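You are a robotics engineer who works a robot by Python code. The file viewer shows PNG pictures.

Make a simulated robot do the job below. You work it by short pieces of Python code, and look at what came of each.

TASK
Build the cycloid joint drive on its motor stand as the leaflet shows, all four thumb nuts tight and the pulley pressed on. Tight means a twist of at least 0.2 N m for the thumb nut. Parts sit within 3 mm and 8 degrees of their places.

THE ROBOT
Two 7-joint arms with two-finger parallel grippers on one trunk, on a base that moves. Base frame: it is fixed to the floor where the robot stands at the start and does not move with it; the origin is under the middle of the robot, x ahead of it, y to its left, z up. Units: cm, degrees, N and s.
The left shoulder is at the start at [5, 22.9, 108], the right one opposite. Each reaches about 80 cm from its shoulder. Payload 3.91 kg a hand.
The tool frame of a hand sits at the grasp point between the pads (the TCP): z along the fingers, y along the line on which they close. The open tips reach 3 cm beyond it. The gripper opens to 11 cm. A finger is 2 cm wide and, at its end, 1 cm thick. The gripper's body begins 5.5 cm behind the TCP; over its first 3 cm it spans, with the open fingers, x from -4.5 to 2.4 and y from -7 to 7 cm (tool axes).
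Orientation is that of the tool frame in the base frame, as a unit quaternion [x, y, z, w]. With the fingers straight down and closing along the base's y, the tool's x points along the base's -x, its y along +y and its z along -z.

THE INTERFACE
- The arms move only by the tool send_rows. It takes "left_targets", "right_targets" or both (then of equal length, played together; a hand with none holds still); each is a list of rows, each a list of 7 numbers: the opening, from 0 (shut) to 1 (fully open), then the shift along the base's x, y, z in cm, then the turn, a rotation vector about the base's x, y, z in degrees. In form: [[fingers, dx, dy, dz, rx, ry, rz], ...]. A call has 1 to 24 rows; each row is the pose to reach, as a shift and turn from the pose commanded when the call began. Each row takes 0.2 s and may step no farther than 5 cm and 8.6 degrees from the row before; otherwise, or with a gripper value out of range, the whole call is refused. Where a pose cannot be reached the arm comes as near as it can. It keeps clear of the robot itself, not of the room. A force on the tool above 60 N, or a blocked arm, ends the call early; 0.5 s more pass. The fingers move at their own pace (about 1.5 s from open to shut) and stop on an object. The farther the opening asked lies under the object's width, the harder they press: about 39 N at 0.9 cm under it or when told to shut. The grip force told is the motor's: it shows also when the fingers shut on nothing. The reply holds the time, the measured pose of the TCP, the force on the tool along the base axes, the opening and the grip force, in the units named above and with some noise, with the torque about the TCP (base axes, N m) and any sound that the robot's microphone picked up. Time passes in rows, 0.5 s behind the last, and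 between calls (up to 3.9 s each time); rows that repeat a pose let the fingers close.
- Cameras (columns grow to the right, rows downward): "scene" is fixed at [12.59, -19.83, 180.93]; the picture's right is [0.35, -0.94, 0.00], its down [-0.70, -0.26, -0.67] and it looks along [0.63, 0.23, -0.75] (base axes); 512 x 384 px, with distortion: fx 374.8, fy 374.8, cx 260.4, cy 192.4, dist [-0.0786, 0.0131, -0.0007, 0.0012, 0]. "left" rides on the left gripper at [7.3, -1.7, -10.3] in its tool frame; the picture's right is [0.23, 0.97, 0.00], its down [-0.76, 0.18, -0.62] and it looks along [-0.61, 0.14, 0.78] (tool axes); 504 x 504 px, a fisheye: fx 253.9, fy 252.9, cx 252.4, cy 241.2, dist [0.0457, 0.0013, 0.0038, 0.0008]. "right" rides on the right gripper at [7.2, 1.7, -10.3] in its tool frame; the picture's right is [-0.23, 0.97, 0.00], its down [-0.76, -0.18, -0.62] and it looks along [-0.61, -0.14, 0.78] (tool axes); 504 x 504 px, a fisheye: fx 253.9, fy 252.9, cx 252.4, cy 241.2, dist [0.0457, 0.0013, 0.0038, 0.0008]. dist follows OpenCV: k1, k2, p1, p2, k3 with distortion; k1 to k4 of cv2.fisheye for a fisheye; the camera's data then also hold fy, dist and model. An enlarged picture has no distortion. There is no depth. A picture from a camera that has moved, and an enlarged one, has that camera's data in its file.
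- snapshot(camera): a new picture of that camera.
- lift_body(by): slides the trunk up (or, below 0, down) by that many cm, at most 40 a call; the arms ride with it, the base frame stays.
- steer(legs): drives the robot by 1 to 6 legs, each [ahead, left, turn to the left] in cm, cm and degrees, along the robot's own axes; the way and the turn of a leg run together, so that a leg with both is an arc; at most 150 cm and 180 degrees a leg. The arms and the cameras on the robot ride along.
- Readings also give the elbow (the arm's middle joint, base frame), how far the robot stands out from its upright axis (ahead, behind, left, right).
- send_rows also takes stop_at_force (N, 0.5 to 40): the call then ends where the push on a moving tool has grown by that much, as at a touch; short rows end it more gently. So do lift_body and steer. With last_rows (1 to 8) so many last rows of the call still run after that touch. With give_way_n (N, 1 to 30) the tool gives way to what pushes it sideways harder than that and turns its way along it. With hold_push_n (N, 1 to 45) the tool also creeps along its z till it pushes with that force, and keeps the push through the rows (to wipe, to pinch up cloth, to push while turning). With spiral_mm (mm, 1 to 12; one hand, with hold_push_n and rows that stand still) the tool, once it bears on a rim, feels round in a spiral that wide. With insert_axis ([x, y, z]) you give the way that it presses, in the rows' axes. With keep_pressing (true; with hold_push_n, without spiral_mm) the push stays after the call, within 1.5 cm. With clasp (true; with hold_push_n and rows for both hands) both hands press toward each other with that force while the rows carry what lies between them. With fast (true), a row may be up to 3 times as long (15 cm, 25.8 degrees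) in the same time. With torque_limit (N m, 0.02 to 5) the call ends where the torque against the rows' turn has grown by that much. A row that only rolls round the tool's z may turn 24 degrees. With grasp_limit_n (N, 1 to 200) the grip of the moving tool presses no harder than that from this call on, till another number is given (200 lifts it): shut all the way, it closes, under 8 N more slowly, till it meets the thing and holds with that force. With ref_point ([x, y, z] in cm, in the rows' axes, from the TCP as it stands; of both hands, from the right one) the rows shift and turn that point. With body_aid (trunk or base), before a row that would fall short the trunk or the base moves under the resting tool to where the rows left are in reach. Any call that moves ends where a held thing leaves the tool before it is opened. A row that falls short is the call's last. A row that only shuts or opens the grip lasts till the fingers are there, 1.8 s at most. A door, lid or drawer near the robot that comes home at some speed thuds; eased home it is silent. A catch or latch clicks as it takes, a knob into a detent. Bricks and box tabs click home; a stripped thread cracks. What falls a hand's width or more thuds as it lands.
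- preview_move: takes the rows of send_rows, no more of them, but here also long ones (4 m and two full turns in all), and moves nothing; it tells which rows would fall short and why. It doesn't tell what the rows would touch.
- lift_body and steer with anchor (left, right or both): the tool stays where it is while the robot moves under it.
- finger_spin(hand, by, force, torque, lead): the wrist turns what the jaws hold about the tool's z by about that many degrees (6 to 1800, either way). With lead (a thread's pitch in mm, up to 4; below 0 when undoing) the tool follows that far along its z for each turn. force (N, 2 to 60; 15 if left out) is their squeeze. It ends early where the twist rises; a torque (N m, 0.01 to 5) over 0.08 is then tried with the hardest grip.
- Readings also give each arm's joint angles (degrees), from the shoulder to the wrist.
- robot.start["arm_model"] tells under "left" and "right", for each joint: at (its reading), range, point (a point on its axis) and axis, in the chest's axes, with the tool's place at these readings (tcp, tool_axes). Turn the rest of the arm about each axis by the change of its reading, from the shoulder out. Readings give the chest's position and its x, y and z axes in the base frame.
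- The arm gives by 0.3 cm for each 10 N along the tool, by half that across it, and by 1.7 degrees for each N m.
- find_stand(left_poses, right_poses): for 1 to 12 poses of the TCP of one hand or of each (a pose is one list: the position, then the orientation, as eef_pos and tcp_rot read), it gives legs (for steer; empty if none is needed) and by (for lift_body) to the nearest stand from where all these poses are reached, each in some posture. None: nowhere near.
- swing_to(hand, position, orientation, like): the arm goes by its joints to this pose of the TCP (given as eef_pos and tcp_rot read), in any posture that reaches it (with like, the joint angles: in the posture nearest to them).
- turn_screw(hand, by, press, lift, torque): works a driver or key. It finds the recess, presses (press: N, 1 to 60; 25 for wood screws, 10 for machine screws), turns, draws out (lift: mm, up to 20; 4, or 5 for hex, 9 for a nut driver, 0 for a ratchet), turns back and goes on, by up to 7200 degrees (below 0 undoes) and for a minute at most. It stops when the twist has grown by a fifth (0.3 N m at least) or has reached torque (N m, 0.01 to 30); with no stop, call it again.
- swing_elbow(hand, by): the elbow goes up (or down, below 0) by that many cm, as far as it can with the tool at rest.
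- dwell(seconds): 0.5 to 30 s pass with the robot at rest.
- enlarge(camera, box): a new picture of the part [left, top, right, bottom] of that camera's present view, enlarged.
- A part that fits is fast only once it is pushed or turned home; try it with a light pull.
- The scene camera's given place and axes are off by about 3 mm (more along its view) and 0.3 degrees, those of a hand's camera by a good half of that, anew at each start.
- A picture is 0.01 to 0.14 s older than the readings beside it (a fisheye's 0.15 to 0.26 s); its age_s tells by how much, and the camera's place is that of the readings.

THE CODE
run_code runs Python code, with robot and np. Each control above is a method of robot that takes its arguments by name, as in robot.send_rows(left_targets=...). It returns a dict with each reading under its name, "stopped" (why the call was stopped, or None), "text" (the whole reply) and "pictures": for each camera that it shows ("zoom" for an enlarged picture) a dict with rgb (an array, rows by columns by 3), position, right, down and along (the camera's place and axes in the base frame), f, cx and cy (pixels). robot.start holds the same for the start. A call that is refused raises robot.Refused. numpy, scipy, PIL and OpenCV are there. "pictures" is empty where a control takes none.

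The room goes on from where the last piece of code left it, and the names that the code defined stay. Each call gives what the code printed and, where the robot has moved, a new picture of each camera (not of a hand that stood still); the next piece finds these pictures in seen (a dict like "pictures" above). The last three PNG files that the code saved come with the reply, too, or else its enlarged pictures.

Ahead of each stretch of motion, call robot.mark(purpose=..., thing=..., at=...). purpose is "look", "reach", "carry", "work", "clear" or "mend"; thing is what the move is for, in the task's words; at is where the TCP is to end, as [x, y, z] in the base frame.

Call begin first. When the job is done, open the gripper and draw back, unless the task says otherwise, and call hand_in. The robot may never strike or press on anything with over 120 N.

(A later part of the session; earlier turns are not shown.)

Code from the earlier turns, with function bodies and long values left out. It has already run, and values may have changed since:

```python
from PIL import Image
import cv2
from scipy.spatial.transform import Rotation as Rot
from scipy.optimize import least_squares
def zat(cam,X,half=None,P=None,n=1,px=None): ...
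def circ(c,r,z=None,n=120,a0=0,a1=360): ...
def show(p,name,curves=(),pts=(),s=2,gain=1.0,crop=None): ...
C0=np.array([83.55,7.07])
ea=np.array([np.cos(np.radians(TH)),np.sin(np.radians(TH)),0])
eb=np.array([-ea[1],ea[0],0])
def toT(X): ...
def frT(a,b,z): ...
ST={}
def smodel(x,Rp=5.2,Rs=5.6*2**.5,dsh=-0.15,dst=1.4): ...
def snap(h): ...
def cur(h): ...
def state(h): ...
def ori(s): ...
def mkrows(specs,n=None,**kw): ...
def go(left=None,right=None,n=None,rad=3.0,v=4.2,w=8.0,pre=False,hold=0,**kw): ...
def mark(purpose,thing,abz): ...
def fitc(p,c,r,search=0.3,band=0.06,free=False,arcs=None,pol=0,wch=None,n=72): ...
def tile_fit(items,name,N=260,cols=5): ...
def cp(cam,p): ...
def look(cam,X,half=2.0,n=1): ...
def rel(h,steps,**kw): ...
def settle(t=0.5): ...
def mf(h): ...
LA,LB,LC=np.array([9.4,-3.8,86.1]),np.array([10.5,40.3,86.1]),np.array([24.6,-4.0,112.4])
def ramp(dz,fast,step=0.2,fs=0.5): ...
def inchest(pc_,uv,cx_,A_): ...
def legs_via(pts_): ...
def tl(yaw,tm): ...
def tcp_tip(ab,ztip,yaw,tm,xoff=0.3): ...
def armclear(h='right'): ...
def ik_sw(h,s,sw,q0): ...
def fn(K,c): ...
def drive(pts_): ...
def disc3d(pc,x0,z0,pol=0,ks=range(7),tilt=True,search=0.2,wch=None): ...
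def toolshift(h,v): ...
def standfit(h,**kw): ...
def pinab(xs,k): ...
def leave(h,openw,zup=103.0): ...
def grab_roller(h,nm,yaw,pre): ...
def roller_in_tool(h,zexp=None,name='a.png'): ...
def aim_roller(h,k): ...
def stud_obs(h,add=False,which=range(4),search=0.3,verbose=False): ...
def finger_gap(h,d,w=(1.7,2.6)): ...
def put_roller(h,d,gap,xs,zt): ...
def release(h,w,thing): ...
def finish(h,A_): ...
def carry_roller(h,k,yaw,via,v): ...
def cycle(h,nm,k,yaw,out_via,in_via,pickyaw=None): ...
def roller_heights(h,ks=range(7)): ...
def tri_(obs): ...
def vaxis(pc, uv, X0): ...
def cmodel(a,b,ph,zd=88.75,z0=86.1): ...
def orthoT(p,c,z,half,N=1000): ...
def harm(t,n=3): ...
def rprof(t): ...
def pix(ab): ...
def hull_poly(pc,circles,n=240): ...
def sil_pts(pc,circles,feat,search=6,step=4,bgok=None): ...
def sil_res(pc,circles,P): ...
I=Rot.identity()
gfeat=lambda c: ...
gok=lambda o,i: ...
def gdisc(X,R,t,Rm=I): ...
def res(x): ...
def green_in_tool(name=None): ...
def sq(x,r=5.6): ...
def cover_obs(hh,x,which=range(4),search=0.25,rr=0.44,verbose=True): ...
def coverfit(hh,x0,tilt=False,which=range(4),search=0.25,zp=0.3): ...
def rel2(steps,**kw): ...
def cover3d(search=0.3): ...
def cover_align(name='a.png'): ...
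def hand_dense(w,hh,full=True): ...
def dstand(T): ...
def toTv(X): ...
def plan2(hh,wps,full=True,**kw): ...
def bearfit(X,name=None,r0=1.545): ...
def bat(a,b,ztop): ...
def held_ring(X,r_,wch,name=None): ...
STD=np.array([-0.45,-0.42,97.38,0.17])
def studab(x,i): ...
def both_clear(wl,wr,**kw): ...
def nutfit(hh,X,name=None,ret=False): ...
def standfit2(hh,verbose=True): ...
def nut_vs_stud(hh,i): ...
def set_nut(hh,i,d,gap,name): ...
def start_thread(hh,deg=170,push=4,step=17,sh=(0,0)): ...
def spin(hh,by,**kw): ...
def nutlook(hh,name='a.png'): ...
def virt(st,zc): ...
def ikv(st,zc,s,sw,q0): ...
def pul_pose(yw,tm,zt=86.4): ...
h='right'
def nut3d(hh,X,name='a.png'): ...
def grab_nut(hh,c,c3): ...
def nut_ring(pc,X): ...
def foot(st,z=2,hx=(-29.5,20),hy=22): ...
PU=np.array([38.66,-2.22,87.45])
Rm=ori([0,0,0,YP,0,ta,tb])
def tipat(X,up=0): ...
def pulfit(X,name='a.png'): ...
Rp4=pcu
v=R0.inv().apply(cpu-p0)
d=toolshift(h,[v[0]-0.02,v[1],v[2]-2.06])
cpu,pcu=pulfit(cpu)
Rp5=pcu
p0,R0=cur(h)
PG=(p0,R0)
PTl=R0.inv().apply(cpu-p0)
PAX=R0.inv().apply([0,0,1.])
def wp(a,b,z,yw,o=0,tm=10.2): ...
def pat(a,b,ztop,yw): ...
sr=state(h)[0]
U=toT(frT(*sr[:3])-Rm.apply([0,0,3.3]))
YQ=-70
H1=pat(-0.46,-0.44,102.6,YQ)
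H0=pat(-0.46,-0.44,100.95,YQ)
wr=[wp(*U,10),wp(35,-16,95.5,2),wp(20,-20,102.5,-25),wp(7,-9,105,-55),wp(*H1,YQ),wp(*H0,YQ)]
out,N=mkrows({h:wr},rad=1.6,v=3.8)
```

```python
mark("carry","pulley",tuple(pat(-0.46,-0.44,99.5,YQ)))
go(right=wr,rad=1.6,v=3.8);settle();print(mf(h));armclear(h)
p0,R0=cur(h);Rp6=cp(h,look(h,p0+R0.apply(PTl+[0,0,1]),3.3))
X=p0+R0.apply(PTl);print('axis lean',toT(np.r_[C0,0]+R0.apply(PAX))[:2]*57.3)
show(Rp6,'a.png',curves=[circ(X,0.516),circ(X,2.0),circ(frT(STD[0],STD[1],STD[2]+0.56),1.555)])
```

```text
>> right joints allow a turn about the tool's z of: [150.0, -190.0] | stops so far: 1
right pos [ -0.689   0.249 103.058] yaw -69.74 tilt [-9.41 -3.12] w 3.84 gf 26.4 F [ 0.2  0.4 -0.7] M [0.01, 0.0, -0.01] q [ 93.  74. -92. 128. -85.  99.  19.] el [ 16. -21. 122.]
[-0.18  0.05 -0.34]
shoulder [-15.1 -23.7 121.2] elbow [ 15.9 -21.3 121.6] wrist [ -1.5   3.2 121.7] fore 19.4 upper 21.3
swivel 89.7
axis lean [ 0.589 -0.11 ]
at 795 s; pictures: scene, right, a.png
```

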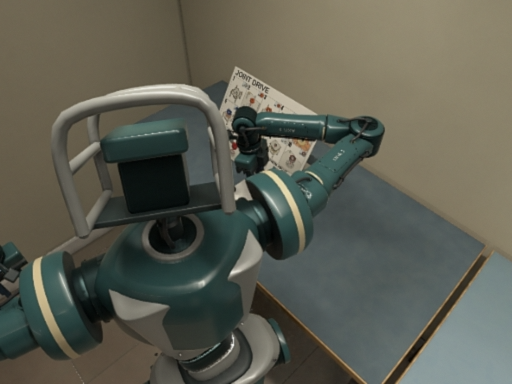

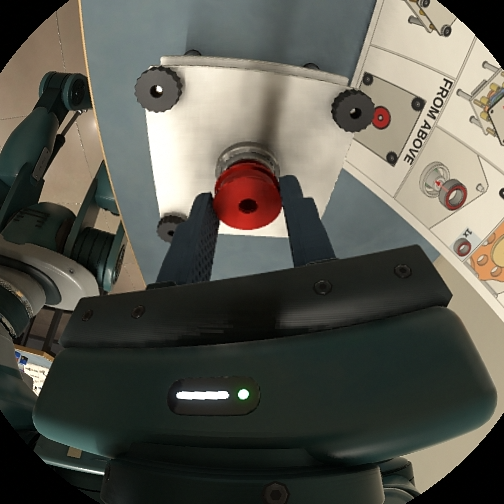

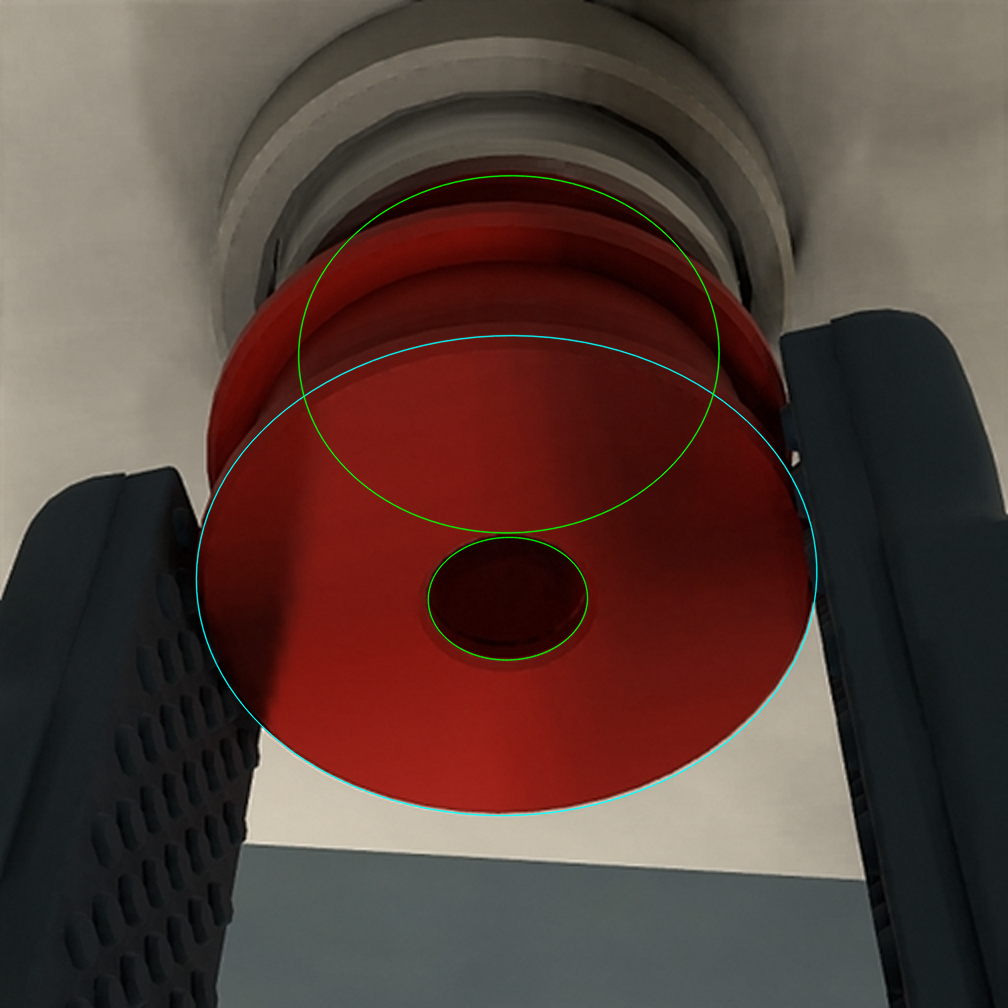

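```python
rfeat=lambda c:c[...,0]-0.5*(c[...,1]+c[...,2])
def pdisc(X,Hh,Rm_=I,R=2.0): return [(X,R,Rm_),(X+Rm_.apply([0,0,-Hh]),R,Rm_)]
def red_pts(pc,X,Hh,ok):
    P=sil_pts(pc,pdisc(X,Hh),rfeat,search=7,step=3,bgok=ok);return P
ok1=lambda o,i: rfeat(o)<10 and rfeat(i)>25
def pfit(pc,X0,Hh=None,ok=ok1,tilt=False,name=None,H0=1.3):
    x=np.r_[X0,H0 if Hh is None else Hh,0,0]
    for it in range(3):
        P=red_pts(pc,x[:3],x[3],ok)
        f=lambda y:np.r_[sil_res(pc,pdisc(y[:3],y[3],Rot.from_rotvec(y[4]*ea+y[5]*eb,degrees=True)),P),(y[3]-(Hh or y[3]))*3000,y[4:]*(0.3 if tilt else 300)]
        s=least_squares(f,x,loss='cauchy',f_scale=0.35);x=s.x
    rr=s.fun[:len(P)];print('pulley',toT(x[:3]),'H %.3f'%x[3],'tilt',x[4:],len(P),'inl',(np.abs(rr)<0.5).sum(),'med %.2f'%np.median(np.abs(rr)))
    if name:
        im=cv2.resize((np.asarray(pc['rgb'],float)*1.4).clip(0,255).astype(np.uint8),None,fx=2,fy=2,interpolation=cv2.INTER_CUBIC)
        for p_,r_ in zip(P,rr): cv2.circle(im,tuple(np.round(p_*2+0.5).astype(int)),2,(0,255,0) if abs(r_)<0.5 else (0,128,255),-1)
        Image.fromarray(im).save(name)
    return x
x4=pfit(Rp4,frT(38.61,-2.224,87.38),name='a.png')
x5=pfit(Rp5,frT(38.68,-2.3,87.38),Hh=x4[3],name='b.png');v5=PG[1].inv().apply(x5[:3]-PG[0]);print('in tool',v5)
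x6=pfit(Rp6,p0+R0.apply(v5),Hh=x4[3],name='c.png');print('in tool',R0.inv().apply(x6[:3]-p0))
x6t=pfit(Rp6,p0+R0.apply(v5),Hh=x4[3],tilt=True);print('in tool',R0.inv().apply(x6t[:3]-p0))
```

```text
pulley [38.71  -2.226 87.339] H 1.429 tilt [ 0. -0.] 364 inl 328 med 0.14
pulley [38.673 -2.303 87.471] H 1.429 tilt [ 0. -0.] 297 inl 245 med 0.13
in tool [-0.082 -0.004  2.277]
pulley [ -0.56   -0.18  100.854] H 1.429 tilt [ 0. -0.] 104 inl 44 med 0.61
in tool [-0.056 -0.005  2.275]
pulley [ -0.569  -0.221 100.813] H 1.429 tilt [ 1.029 -0.657] 109 inl 61 med 0.46
in tool [-0.083 -0.027  2.321]
at 795 s; pictures: a.png, b.png, c.png
```

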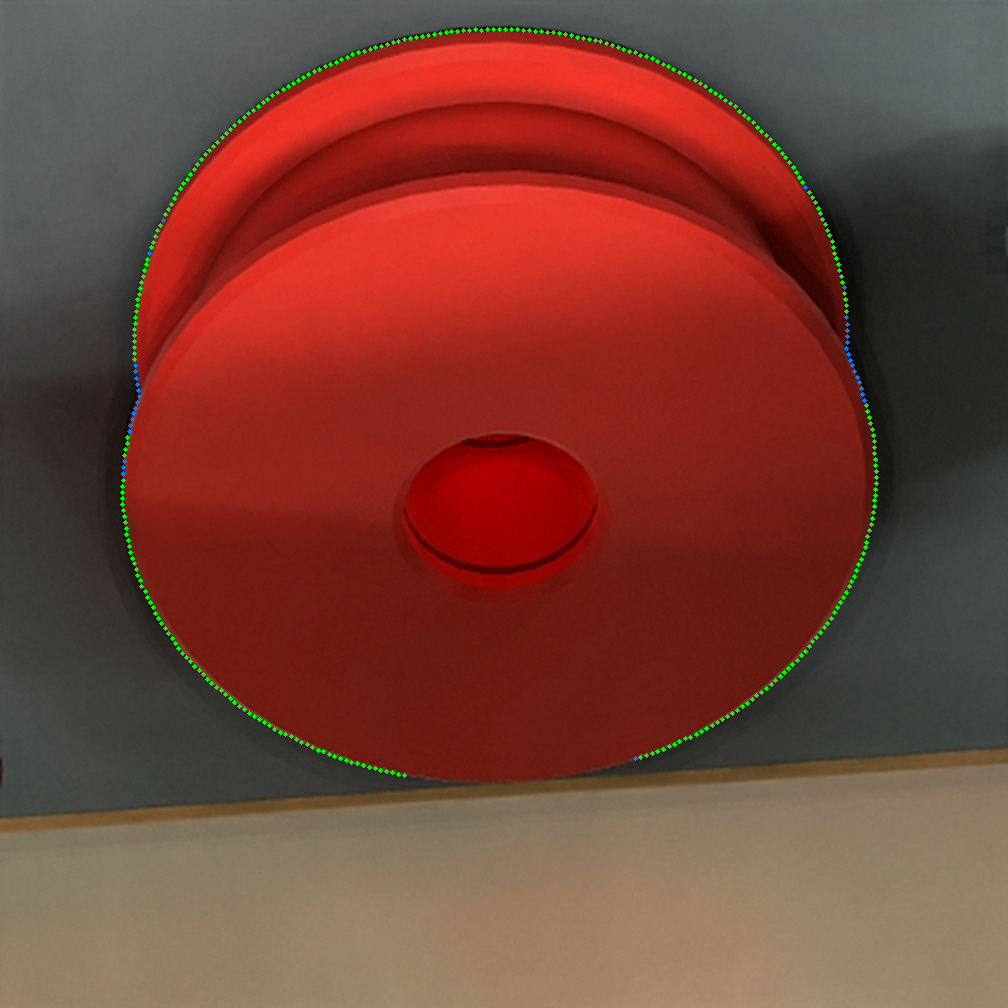

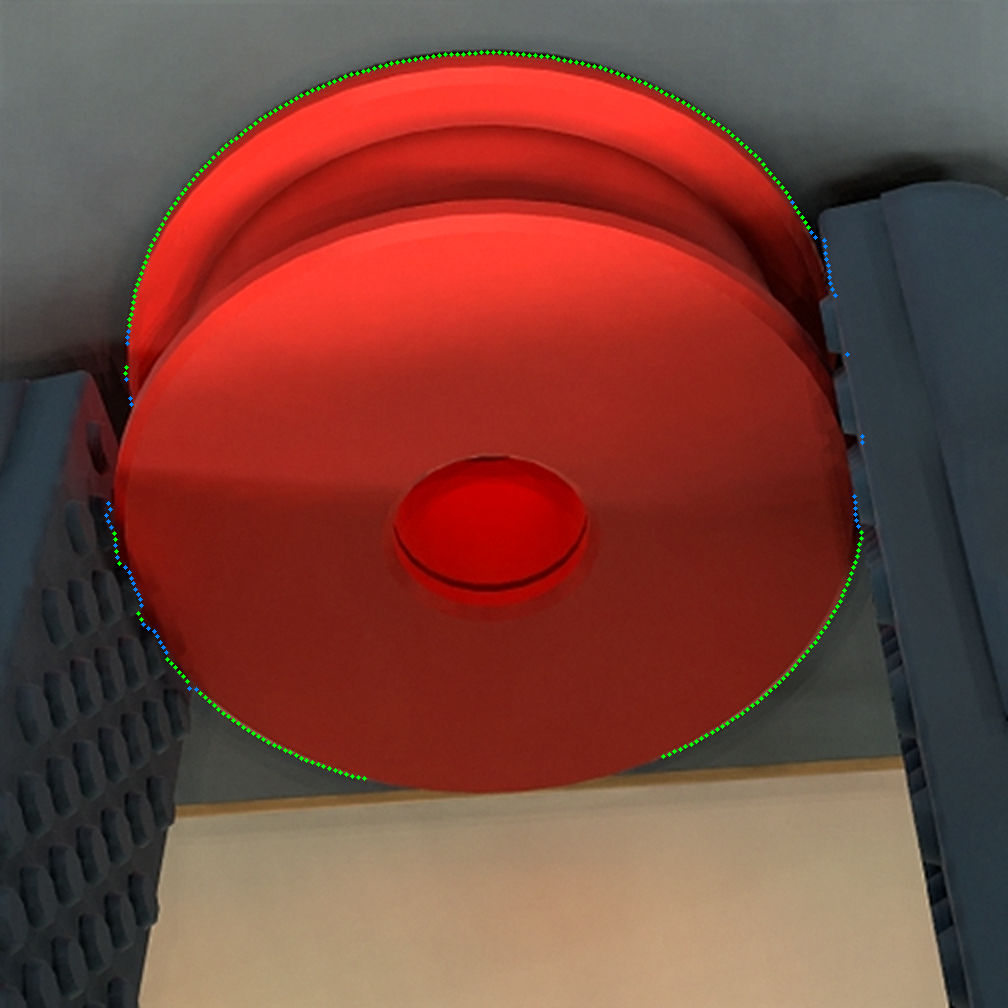

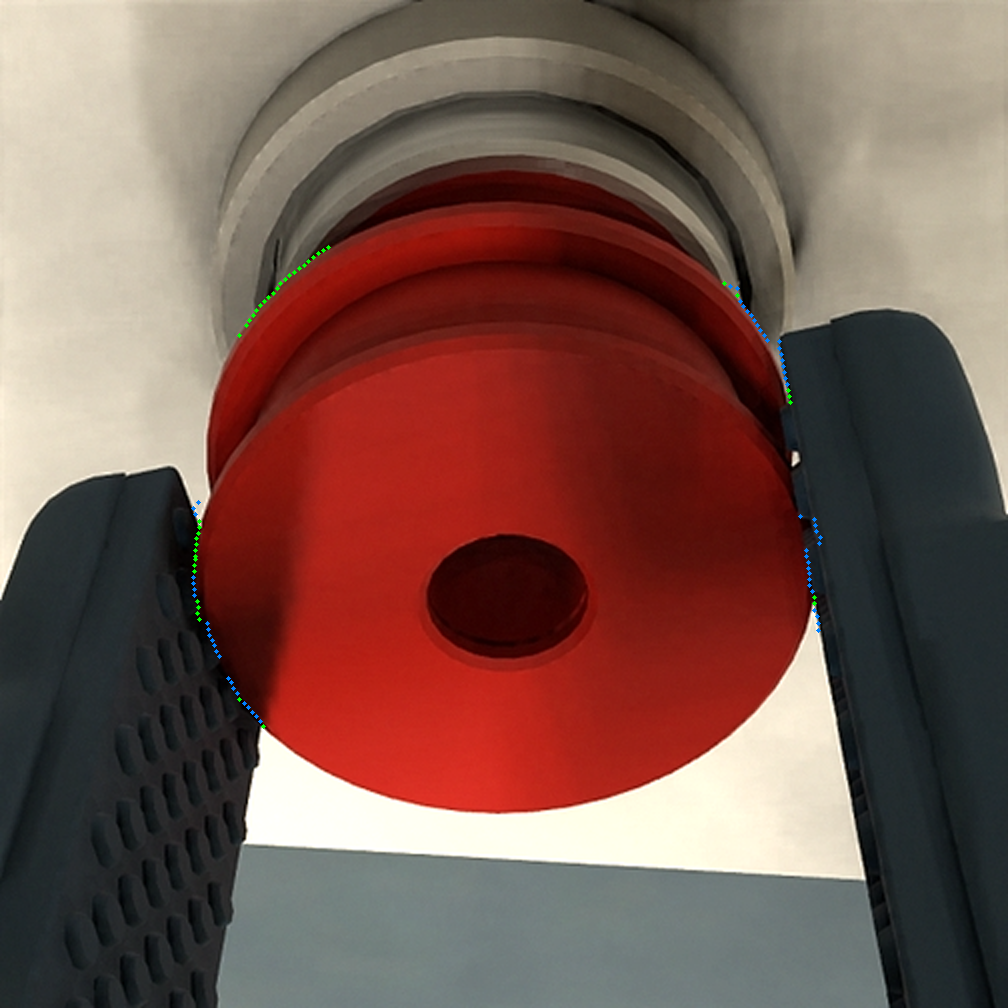

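```python
PV=v5.copy();PH=1.43
Xt=p0+R0.apply(PV);Xb=p0+R0.apply(PV-PAX*PH)
ok2=lambda o,i: rfeat(i)-rfeat(o)>20 and o.mean()>70
x6=pfit(Rp6,Xt,Hh=PH,ok=ok2,tilt=True);print('in tool',R0.inv().apply(x6[:3]-p0))
xs=standfit2(h)
it=[];P=cp(h,snap(h))
for i in(2,3):
    X=smodel(xs,dst=0)[8+i];pc=cp(h,zat(h,X,px=42,P=P))
    c=fitc(pc,X,0.2,search=0.15,band=0.025,free=True,pol=0);i1=fitc.info;it.append((pc,c,0.2))
    c2,i2=nut_ring(pc,X+[0,0,0.55]);it.append((pc,c2,0.378));print(i,'stud',toT(c)-toT(X),i1,'nut',toT(c2)-toT(X),i2)
tile_fit(it,'b.png',cols=4,N=250)
cen=np.r_[xs[0],xs[1]-0.02]
print('bottom centre',toT(Xb),'offset',cen-toT(Xb)[:2],'gap over stub',toT(Xb)[2]-0.04-(xs[2]+1.68))
pc=cp(h,look(h,frT(xs[0],xs[1]+0.6,98.3),3.0))
show(pc,'a.png',curves=[circ(Xt,2.0),circ(Xb,2.0),circ(frT(*cen,xs[2]+0.56),1.555),circ(frT(xs[0]-0.03,xs[1]-0.03,xs[2]-0.7),2.2),circ(frT(xs[0]-0.03,xs[1]-0.03,xs[2]-0.08),2.2)],gain=1.6)
```

```text
pulley [ -0.551  -0.191 100.845] H 1.430 tilt [-0.063  0.78 ] 150 inl 140 med 0.07
in tool [-0.067 -0.     2.286]
stand [-0.458 -0.313 97.555  0.394] ['n2', 'n3'] res 0.51
2 stud [ 0.105 -0.054  0.   ] (0.203, 46, 72, 0.0057) nut [-0.015  0.014  0.55 ] (0.377, 54, 72, 0.0016)
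3 stud [0.034 0.034 0.   ] (0.196, 44, 72, 0.0015) nut [0.002 0.004 0.55 ] (0.378, 72, 72, 0.0025)
bottom centre [-0.565 -0.202 99.427] offset [ 0.107 -0.132] gap over stub 0.15139975934697247
at 795 s; pictures: b.png, a.png
```

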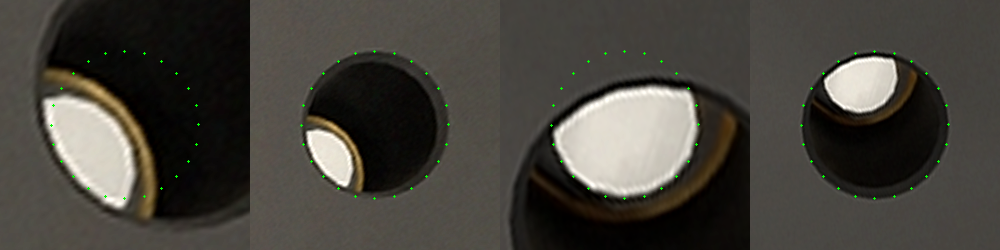

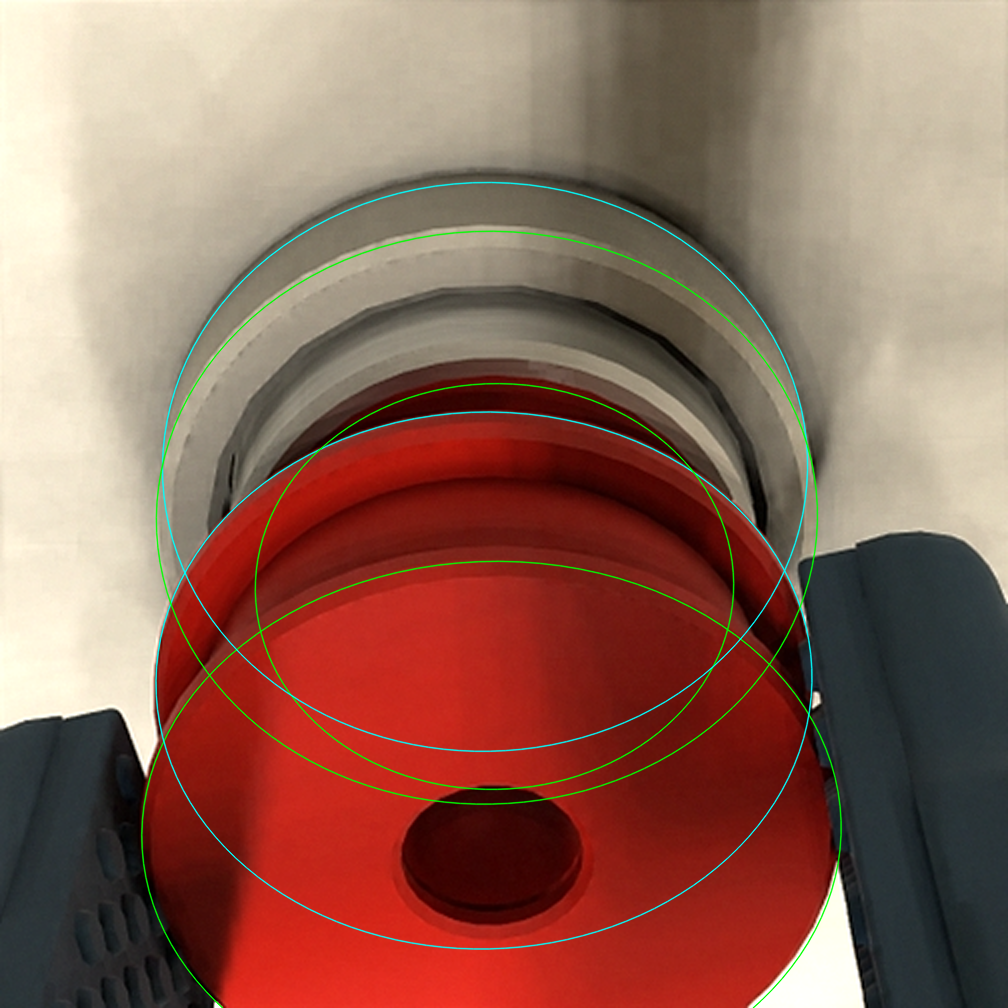

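```python
z0=state(h)[0][2]
mark("work","pulley",tuple(pat(-0.46,-0.44,99.5,YQ)))
zs=[0,0]+ramp(1.4,0,step=0.1)
r=rel(h,[(0,0.075,-0.11,z,0,0.0,-0.62) for z in zs],stop_at_force=8)
settle();print('went %.2f'%(z0-state(h)[0][2]),mf(h))
def pul_check(name='a.png',held=True):
    p0,R0=cur(h);xs=standfit2(h)
    pc=cp(h,look(h,frT(xs[0],xs[1]+0.2,99.3),3.2))
    x=pfit(pc,p0+R0.apply(PV) if held is True else held,Hh=PH,ok=ok2,tilt=True,name=name)
    Xb=x[:3]+Rot.from_rotvec(x[4]*ea+x[5]*eb,degrees=True).apply([0,0,-PH])
    print('in tool',R0.inv().apply(x[:3]-p0),'offset',xs[:2]+[0,-0.02]-toT(Xb)[:2],'bottom over stud top %.2f'%(toT(Xb)[2]-0.04-xs[2]));return x,xs,pc
x,xs,pc=pul_check()
```

```text
dt 3.4 stops so far: 1
right pos [ -0.669   0.088 101.899] yaw -69.67 tilt [-9.31 -3.77] w 3.84 gf 26.2 F [-0.2 -1.3  3.1] M [-0.04, 0.01, -0.01] q [ 91.  74. -93. 129. -88.  98.  20.] el [ 16. -21. 122.]
went 1.19 [-0.18 -0.1   2.76]
stand [-0.539 -0.39  97.52   0.42 ] ['n2', 'n3'] res 0.46
pulley [-0.487 -0.404 99.633] H 1.430 tilt [-0.273  0.25 ] 113 inl 106 med 0.06
in tool [-0.112 -0.003  2.32 ] offset [-0.046  0.001] bottom over stud top 0.64
at 799 s; pictures: scene, right, a.png
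```

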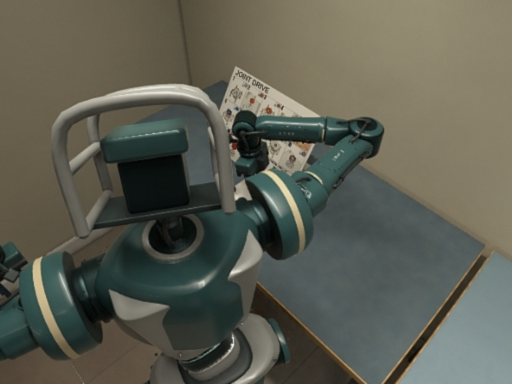

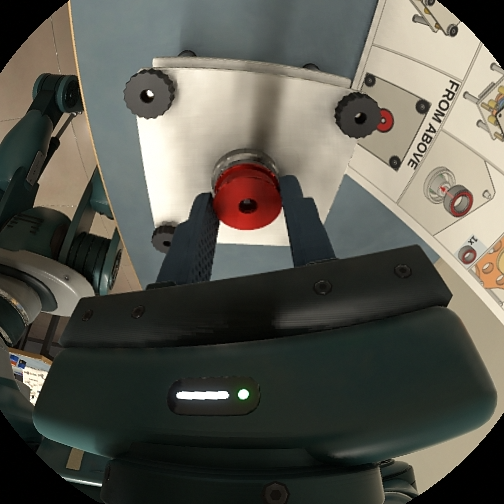

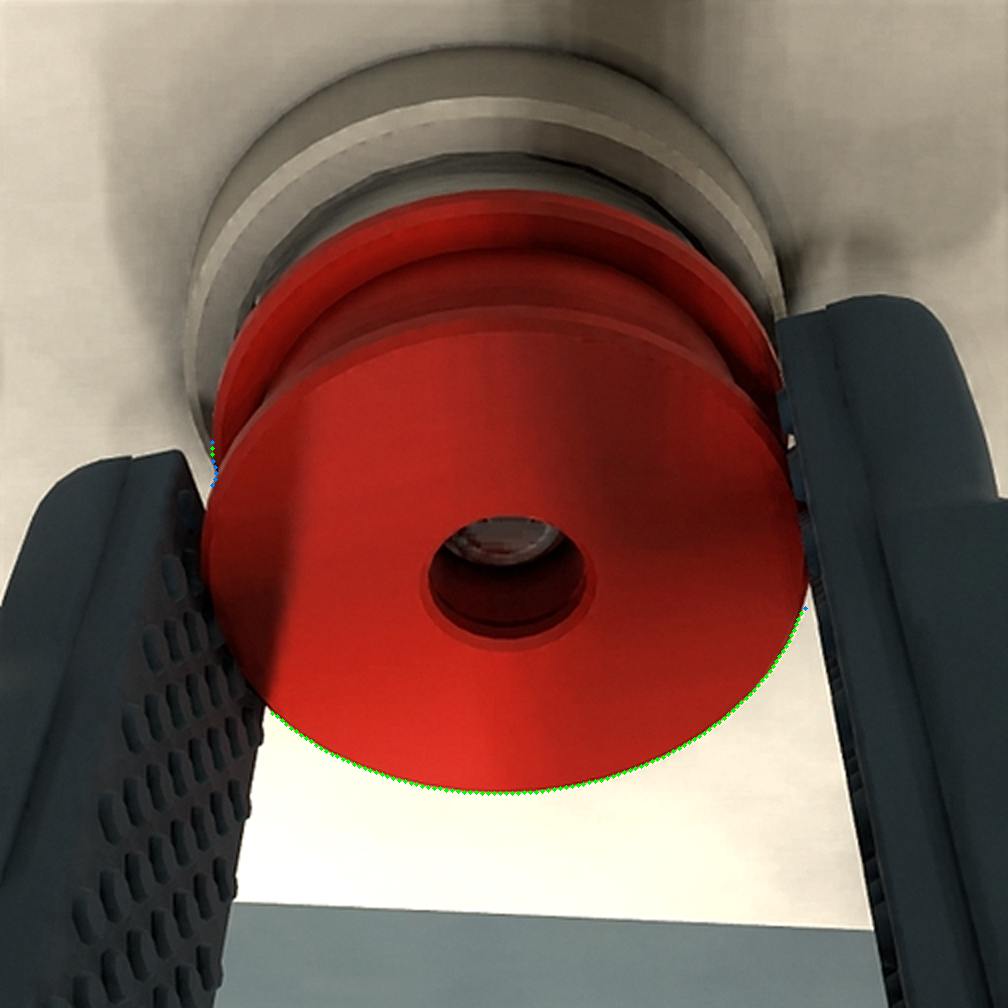

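```python
z0=state(h)[0][2];u=np.array([np.cos(np.radians(290)),np.sin(np.radians(290))])*0.087
def stubview(name):
    p0,R0=cur(h);pc=cp(h,look(h,p0+R0.apply(PV),0.9));show(pc,name,gain=2.2);return pc
SV0=stubview('b.png')
steps=[(0,0,0,0)]+[(0,-u[0]*z,-u[1]*z,z) for z in ramp(1.4,0,step=0.1)]
r=rel(h,steps,stop_at_force=33,grasp_limit_n=200);print(r['text'])
settle();print('went %.2f'%(z0-state(h)[0][2]),mf(h))
x,xs,pc=pul_check();SV1=stubview('c.png')
```

```text
dt 3.4 heard: snap | stops so far: 1
right pos [ -0.592   0.12  101.451] yaw -69.65 tilt [-9.16 -3.99] w 3.85 gf 37.5 F [ 0.  -2.8 26.8] M [-0.16, 0.08, 0.01] q [ 90.  74. -93. 129. -89.  98.  19.] el [ 16. -21. 121.]
time: 802.8
left_eef_pos: [30.38, 49.72, 101.98]
left_tcp_rot: [-0.56, 0.829, 0.001, -0.001]
left_force: [-0.2, -0.2, 1.1]
left_moment: [0.0, 0.03, -0.04]
left_width: 3.71
left_finger_force: 0.1
left_joint angles: [62.3, 95.0, -64.2, 133.8, -89.6, 87.5, -121.5]
left_elbow: [1.17, 42.74, 122.59]
right_eef_pos: [83.08, 7.4, 101.49]
right_tcp_rot: [0.74, 0.667, -0.061, 0.062]
right_force: [-1.2, -2.5, 26.8]
right_moment: [-0.16, 0.08, 0.01]
right_width: 3.85
right_finger_force: 37.5
right_joint angles: [90.3, 74.1, -92.9, 128.6, -88.7, 97.5, 19.4]
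right_elbow: [88.26, -18.87, 121.2]
right joints allow a turn about the tool's z of: [150.0, -190.0]
trunk travel left (down, up): [-43.2, 7.1]
robot x, y, heading: [39.07, 3.98, 48.7]
stands out: [42.7, 29.5, 60.4, 58.3]
chest position: [38.71, 3.73, 121.25]
chest axes: [[0.6585, 0.7526, 0.0016], [-0.7526, 0.6585, -0.0013], [-0.002, -0.0003, 1.0]]
heard: snap
stops so far: 1
went 0.45 [ 0.08 -1.9  26.61]
stand [-0.389 -0.361 97.536  0.363] ['n2', 'n3'] res 0.45
pulley [-0.408 -0.311 99.225] H 1.430 tilt [0. 0.] 1 inl 1 med 0.00
in tool [-0.088  0.009  2.278] offset [ 0.019 -0.07 ] bottom over stud top 0.22
at 803 s; pictures: scene, right, b.png, a.png, c.png
```

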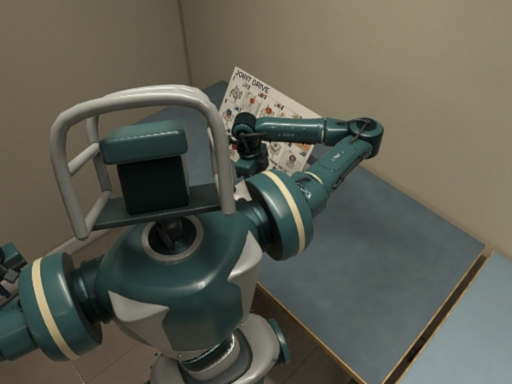

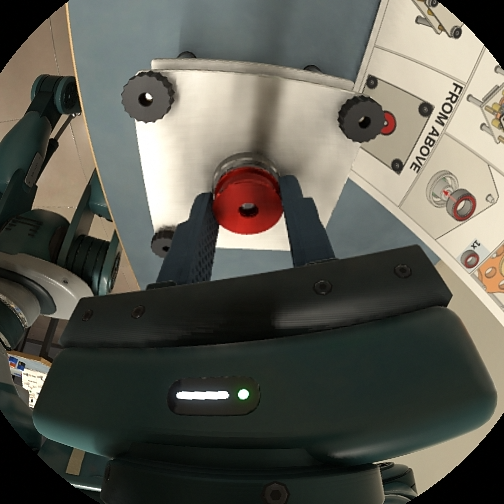

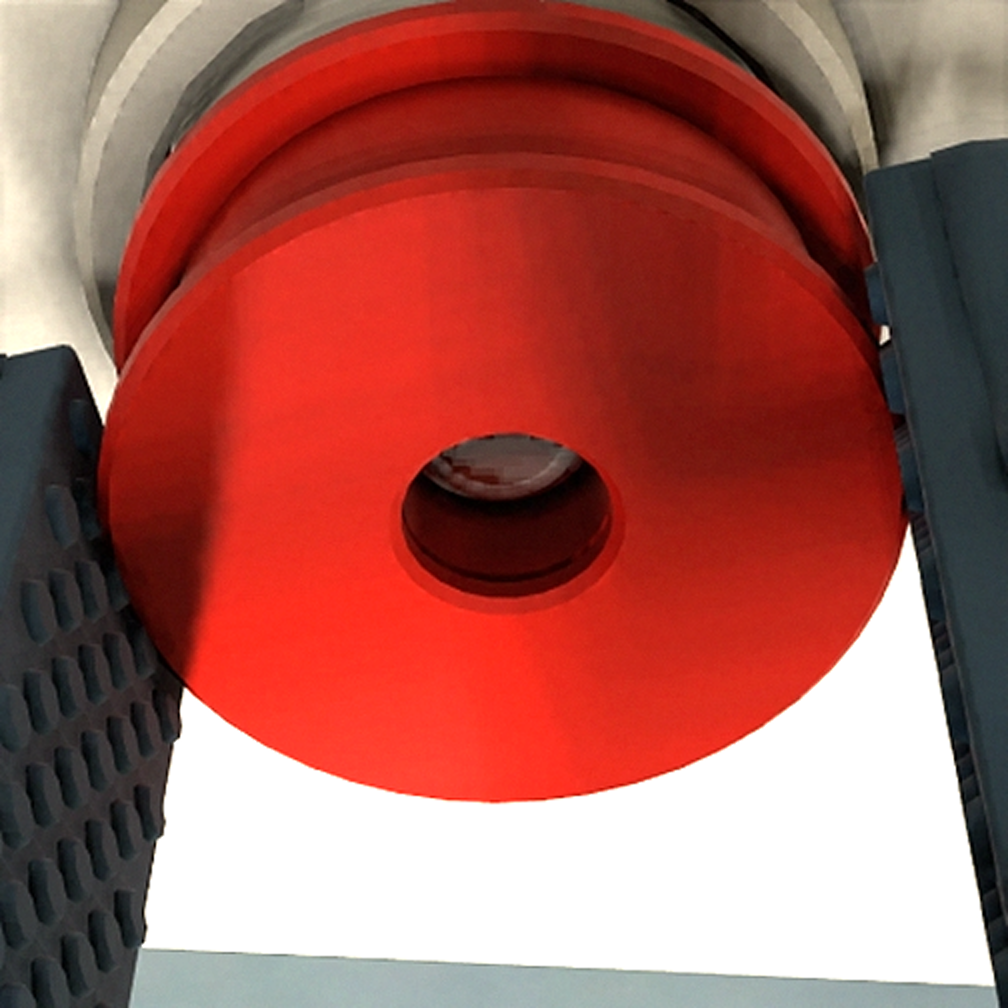

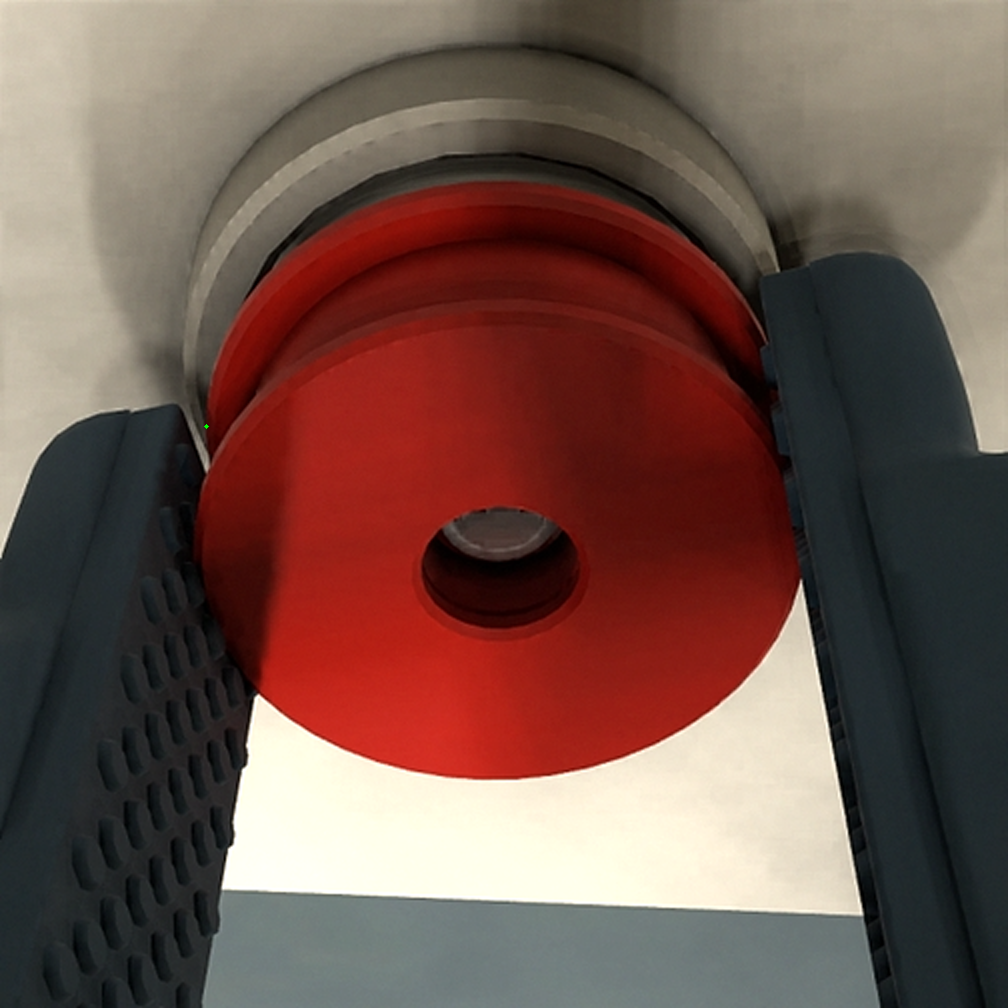

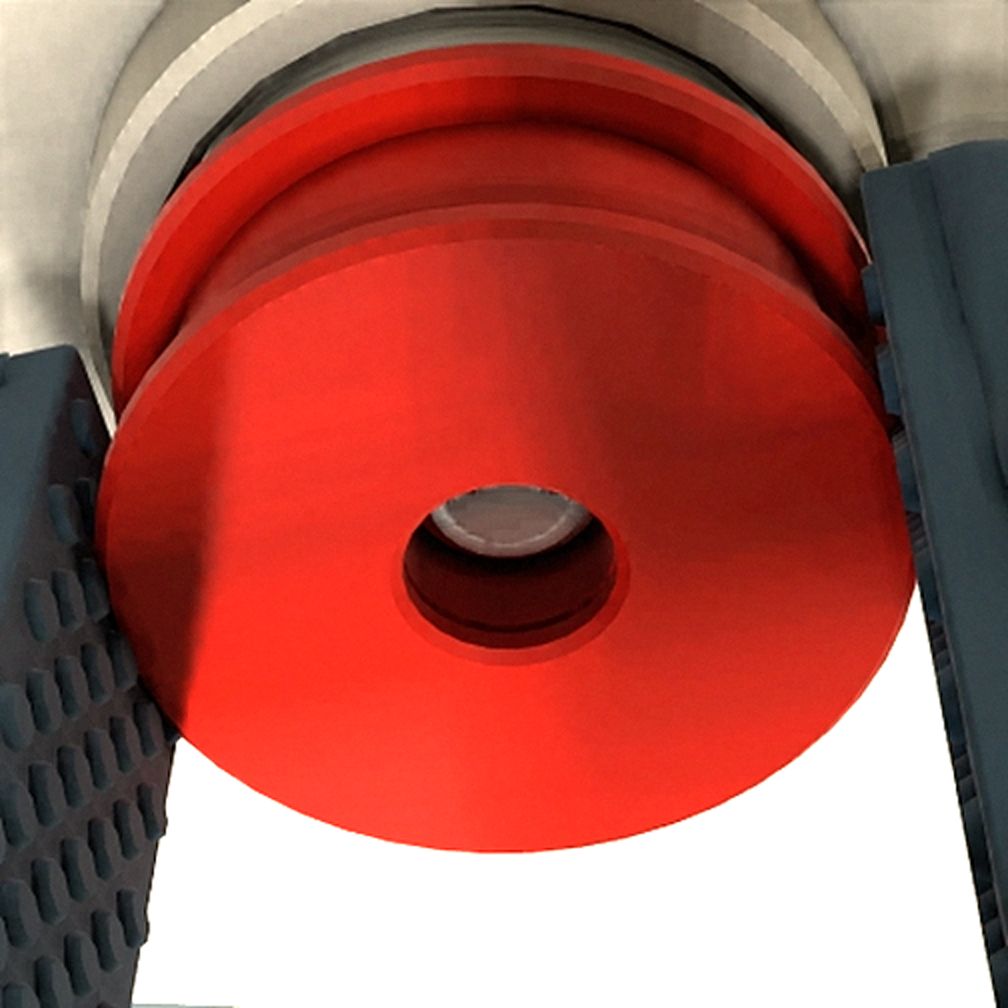

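```python
z0=state(h)[0][2]
mark("work","pulley",tuple(state(h)[0][:3]+[0,0,0.2]))
steps=[(0,-u[0]*z,-u[1]*z,z) for z in(0.3,0.6,0.85,1.05,1.17,1.27)]
r=rel(h,steps)
settle();print('rose %.2f'%(state(h)[0][2]-z0),mf(h))
xs=standfit2(h);SV2=stubview('c.png')
pc=cp(h,look(h,frT(xs[0],xs[1]+0.2,99.3),3.2));show(pc,'a.png',gain=1.4)
```

```text
dt 1.6 stops so far: 1
right pos [ -0.56    0.135 101.62 ] yaw -69.63 tilt [-9.52 -3.69] w 3.85 gf 38.2 F [-1.  -1.6 -0.9] M [-0.04, 0.1, -0.01] q [ 90.  74. -92. 129. -88.  98.  19.] el [ 16. -21. 121.]
rose 0.17 [-1.51 -1.47 -1.41]
stand [-0.409 -0.365 97.528  0.453] ['n2', 'n3'] res 0.50
at 805 s; pictures: scene, c.png, a.png
```

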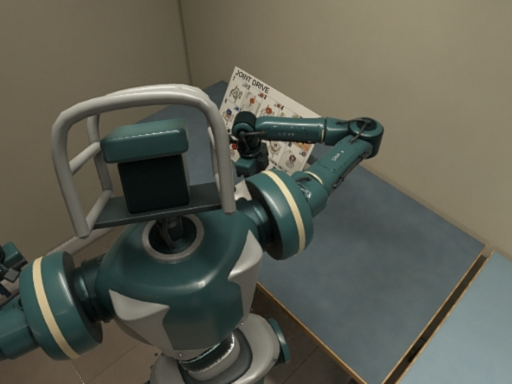

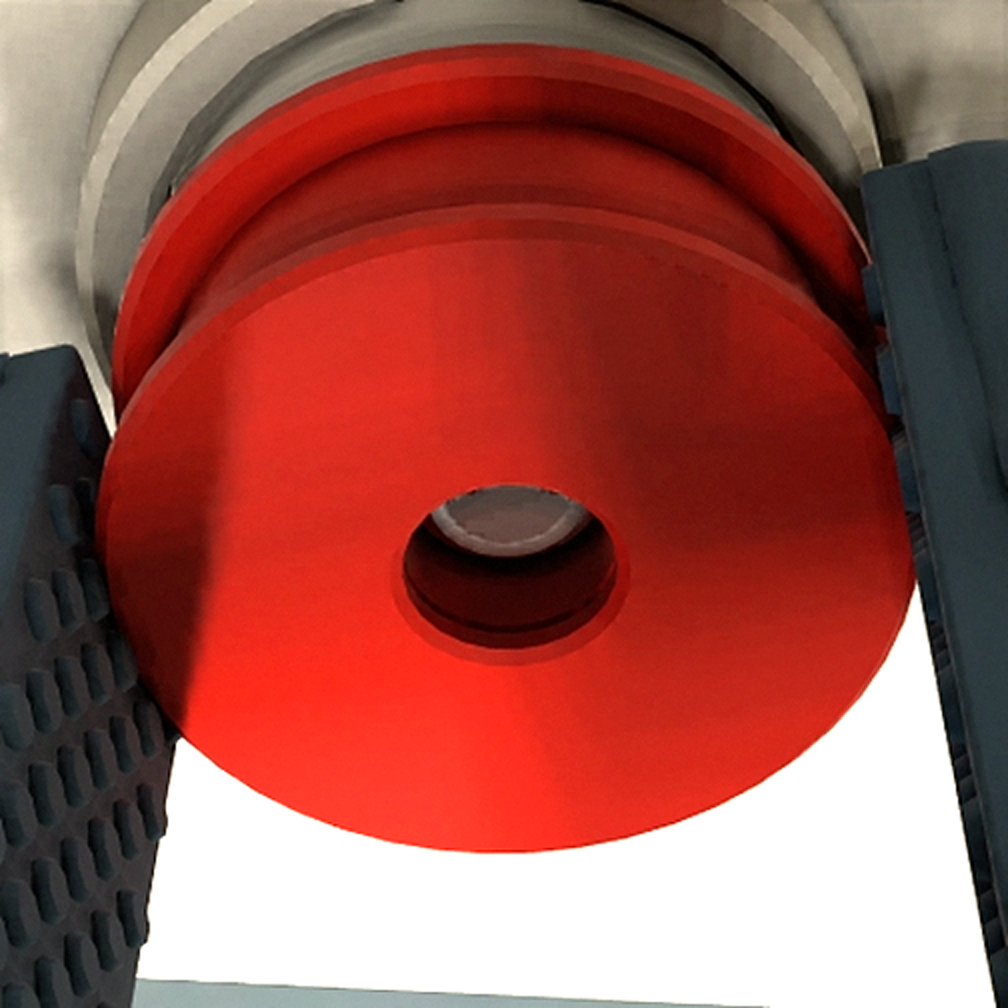

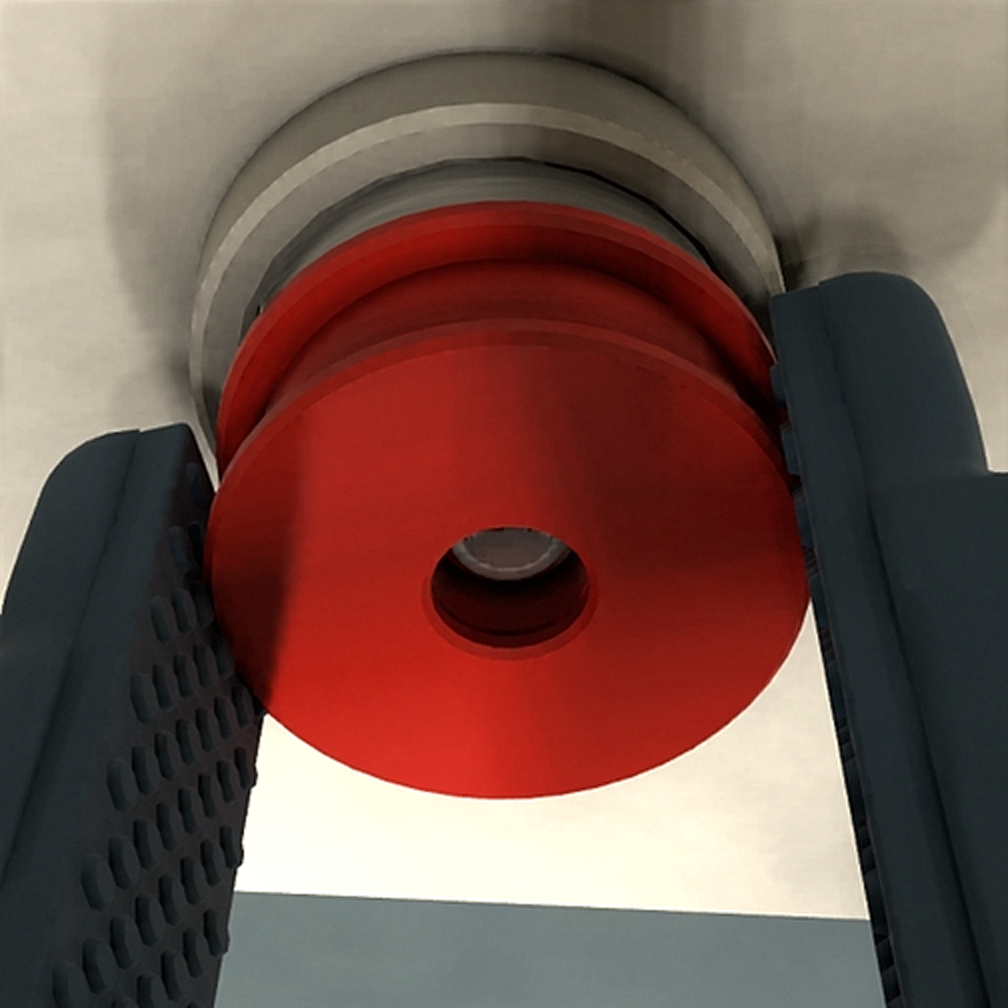

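```python
z0=state(h)[0][2]
r=rel(h,[(0,-0.02,-0.025,-0.15),(0,-0.02,-0.03,-0.27),(0,-0.02,-0.03,-0.33)])
print('sank %.2f'%(z0-state(h)[0][2]),ST['right_force'])
sr=state(h)[0]
mark("clear","pulley",(6,-14,112))
r=rel(h,[(5.4,0,0,0.0)]);settle()
xs=standfit2(h);pc=cp(h,look(h,frT(xs[0],xs[1]+0.2,99.3),3.2))
ok3=lambda o,i: rfeat(i)-rfeat(o)>20
x=pfit(pc,frT(xs[0],xs[1]-0.02,xs[2]+2.08),Hh=PH,ok=ok3,tilt=True,name='a.png')
print('top edge over stud top %.2f'%(toT(x[:3])[2]-xs[2]),'offset',toT(x[:3])[:2]-xs[:2])
```

```text
dt 0.6 stops so far: 1
right pos [ -0.654   0.072 101.388] yaw -69.76 tilt [-9.35 -3.92] w 3.85 gf 38.1 F [-0.2 -1.   2. ] M [-0.02, -0.02, 0.01] q [ 90.  74. -93. 129. -88.  98.  20.] el [ 16. -21. 121.]
sank 0.23 [-0.6, -0.8, 2.0]
dt 0.6 stops so far: 1
right pos [ -0.621   0.057 101.351] yaw -69.74 tilt [-9.38 -3.79] w 5.44 gf 0.1 F [ 0.1  0.4 -0.4] M [0.0, 0.01, -0.04] q [ 90.  74. -93. 129. -88.  98.  20.] el [ 16. -21. 121.]
stand [-0.446 -0.441 97.528  0.409] ['n2', 'n3'] res 0.46
pulley [-0.412 -0.442 99.591] H 1.430 tilt [-0.252  0.011] 314 inl 287 med 0.12
top edge over stud top 2.06 offset [ 0.034 -0.001]
at 807 s; pictures: scene, right, a.png
```

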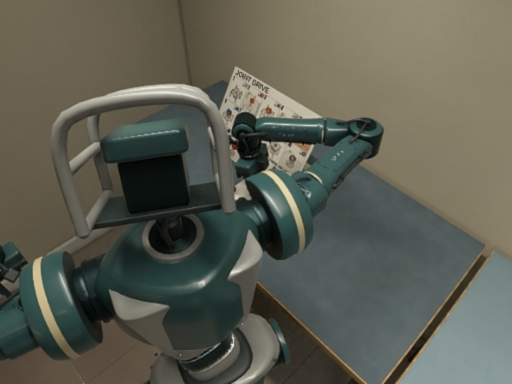

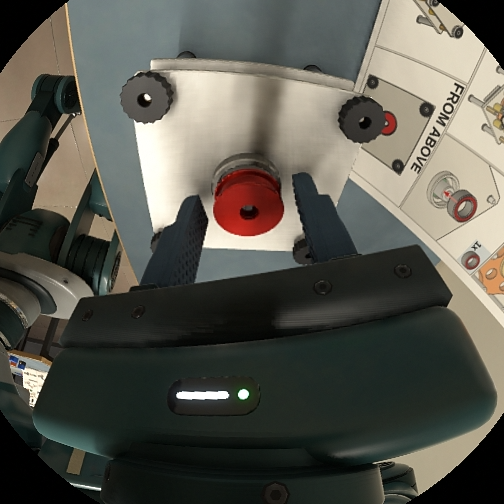

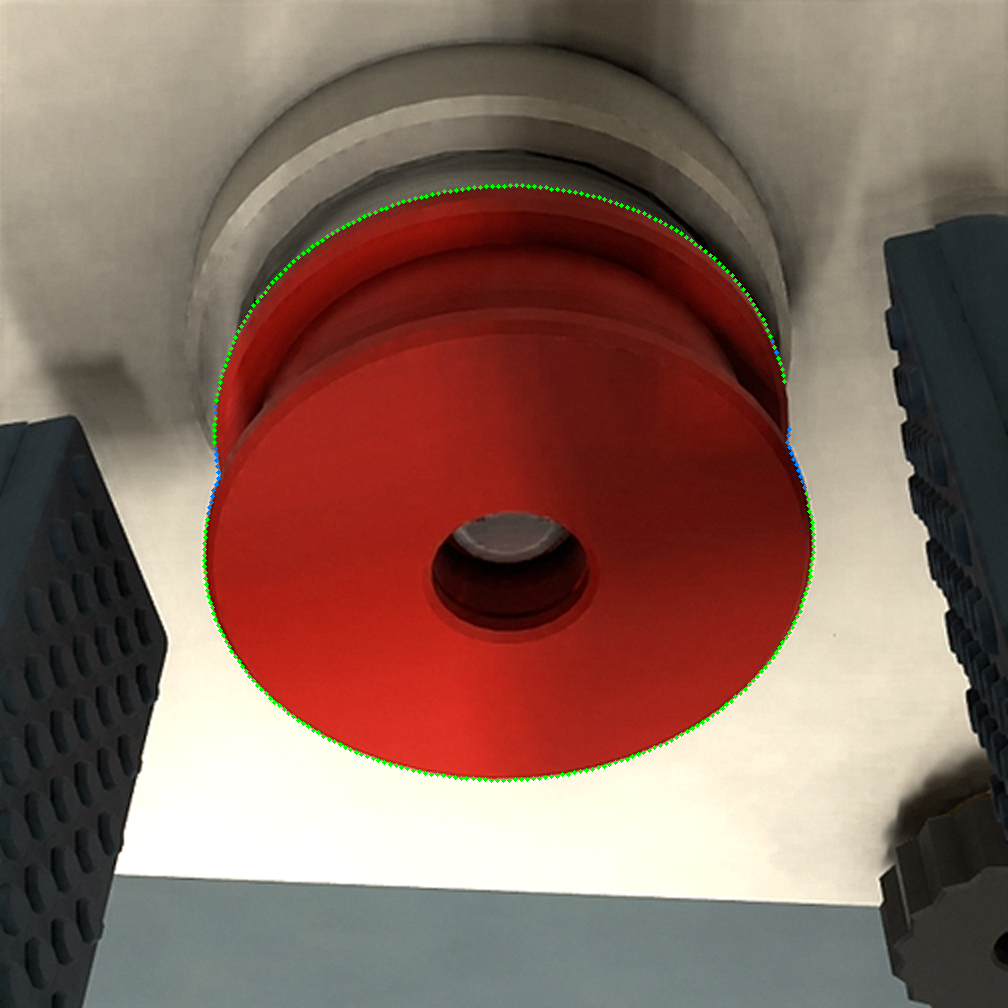

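```python
sr=state(h)[0];U=toT(frT(*sr[:3])-cur(h)[1].apply([0,0,4.5]))
wr=[(U[0],U[1],U[2],sr[3],5.6,sr[5],sr[6]),(4,-6,116,-75,8.0,0,0)]
plan2(h,wr,rad=2.0,v=3.8)
go(right=wr,rad=2.0,v=3.8);settle()
pc=cp(h,look(h,frT(-0.45,-0.42,96),11));show(pc,'a.png',gain=1.1)
p=cp('scene',snap('scene'));show(p,'b.png',gain=1.1,curves=[np.linspace(frT(*LA),frT(*LC),10),np.linspace(frT(*LA),frT(*LB),10)])
print(ST['stops so far'],ST['left_width'],ST['right_width'])
```

```text
leaflet [11.9 12.8 13.7 13.8 13.7 13.7 13.8] 
stand [ 0.5  1.9  4.4  7.   9.6 12.  13.7] 
wall 33.5
N 7 every row is in reach
>> right joints allow a turn about the tool's z of: [150.0, -180.0] | stops so far: 1
right pos [  4.076  -5.851 116.122] yaw -75.05 tilt [-0.23 -0.04] w 8.03 gf 0.0 F [ 0.2  0.3 -0.2] M [0.02, 0.03, -0.01] q [106.  91. -74. 130. -69. 114.  13.] el [ 15. -31. 122.]
1 3.71 8.03
at 809 s; pictures: scene, right, a.png, b.png
```

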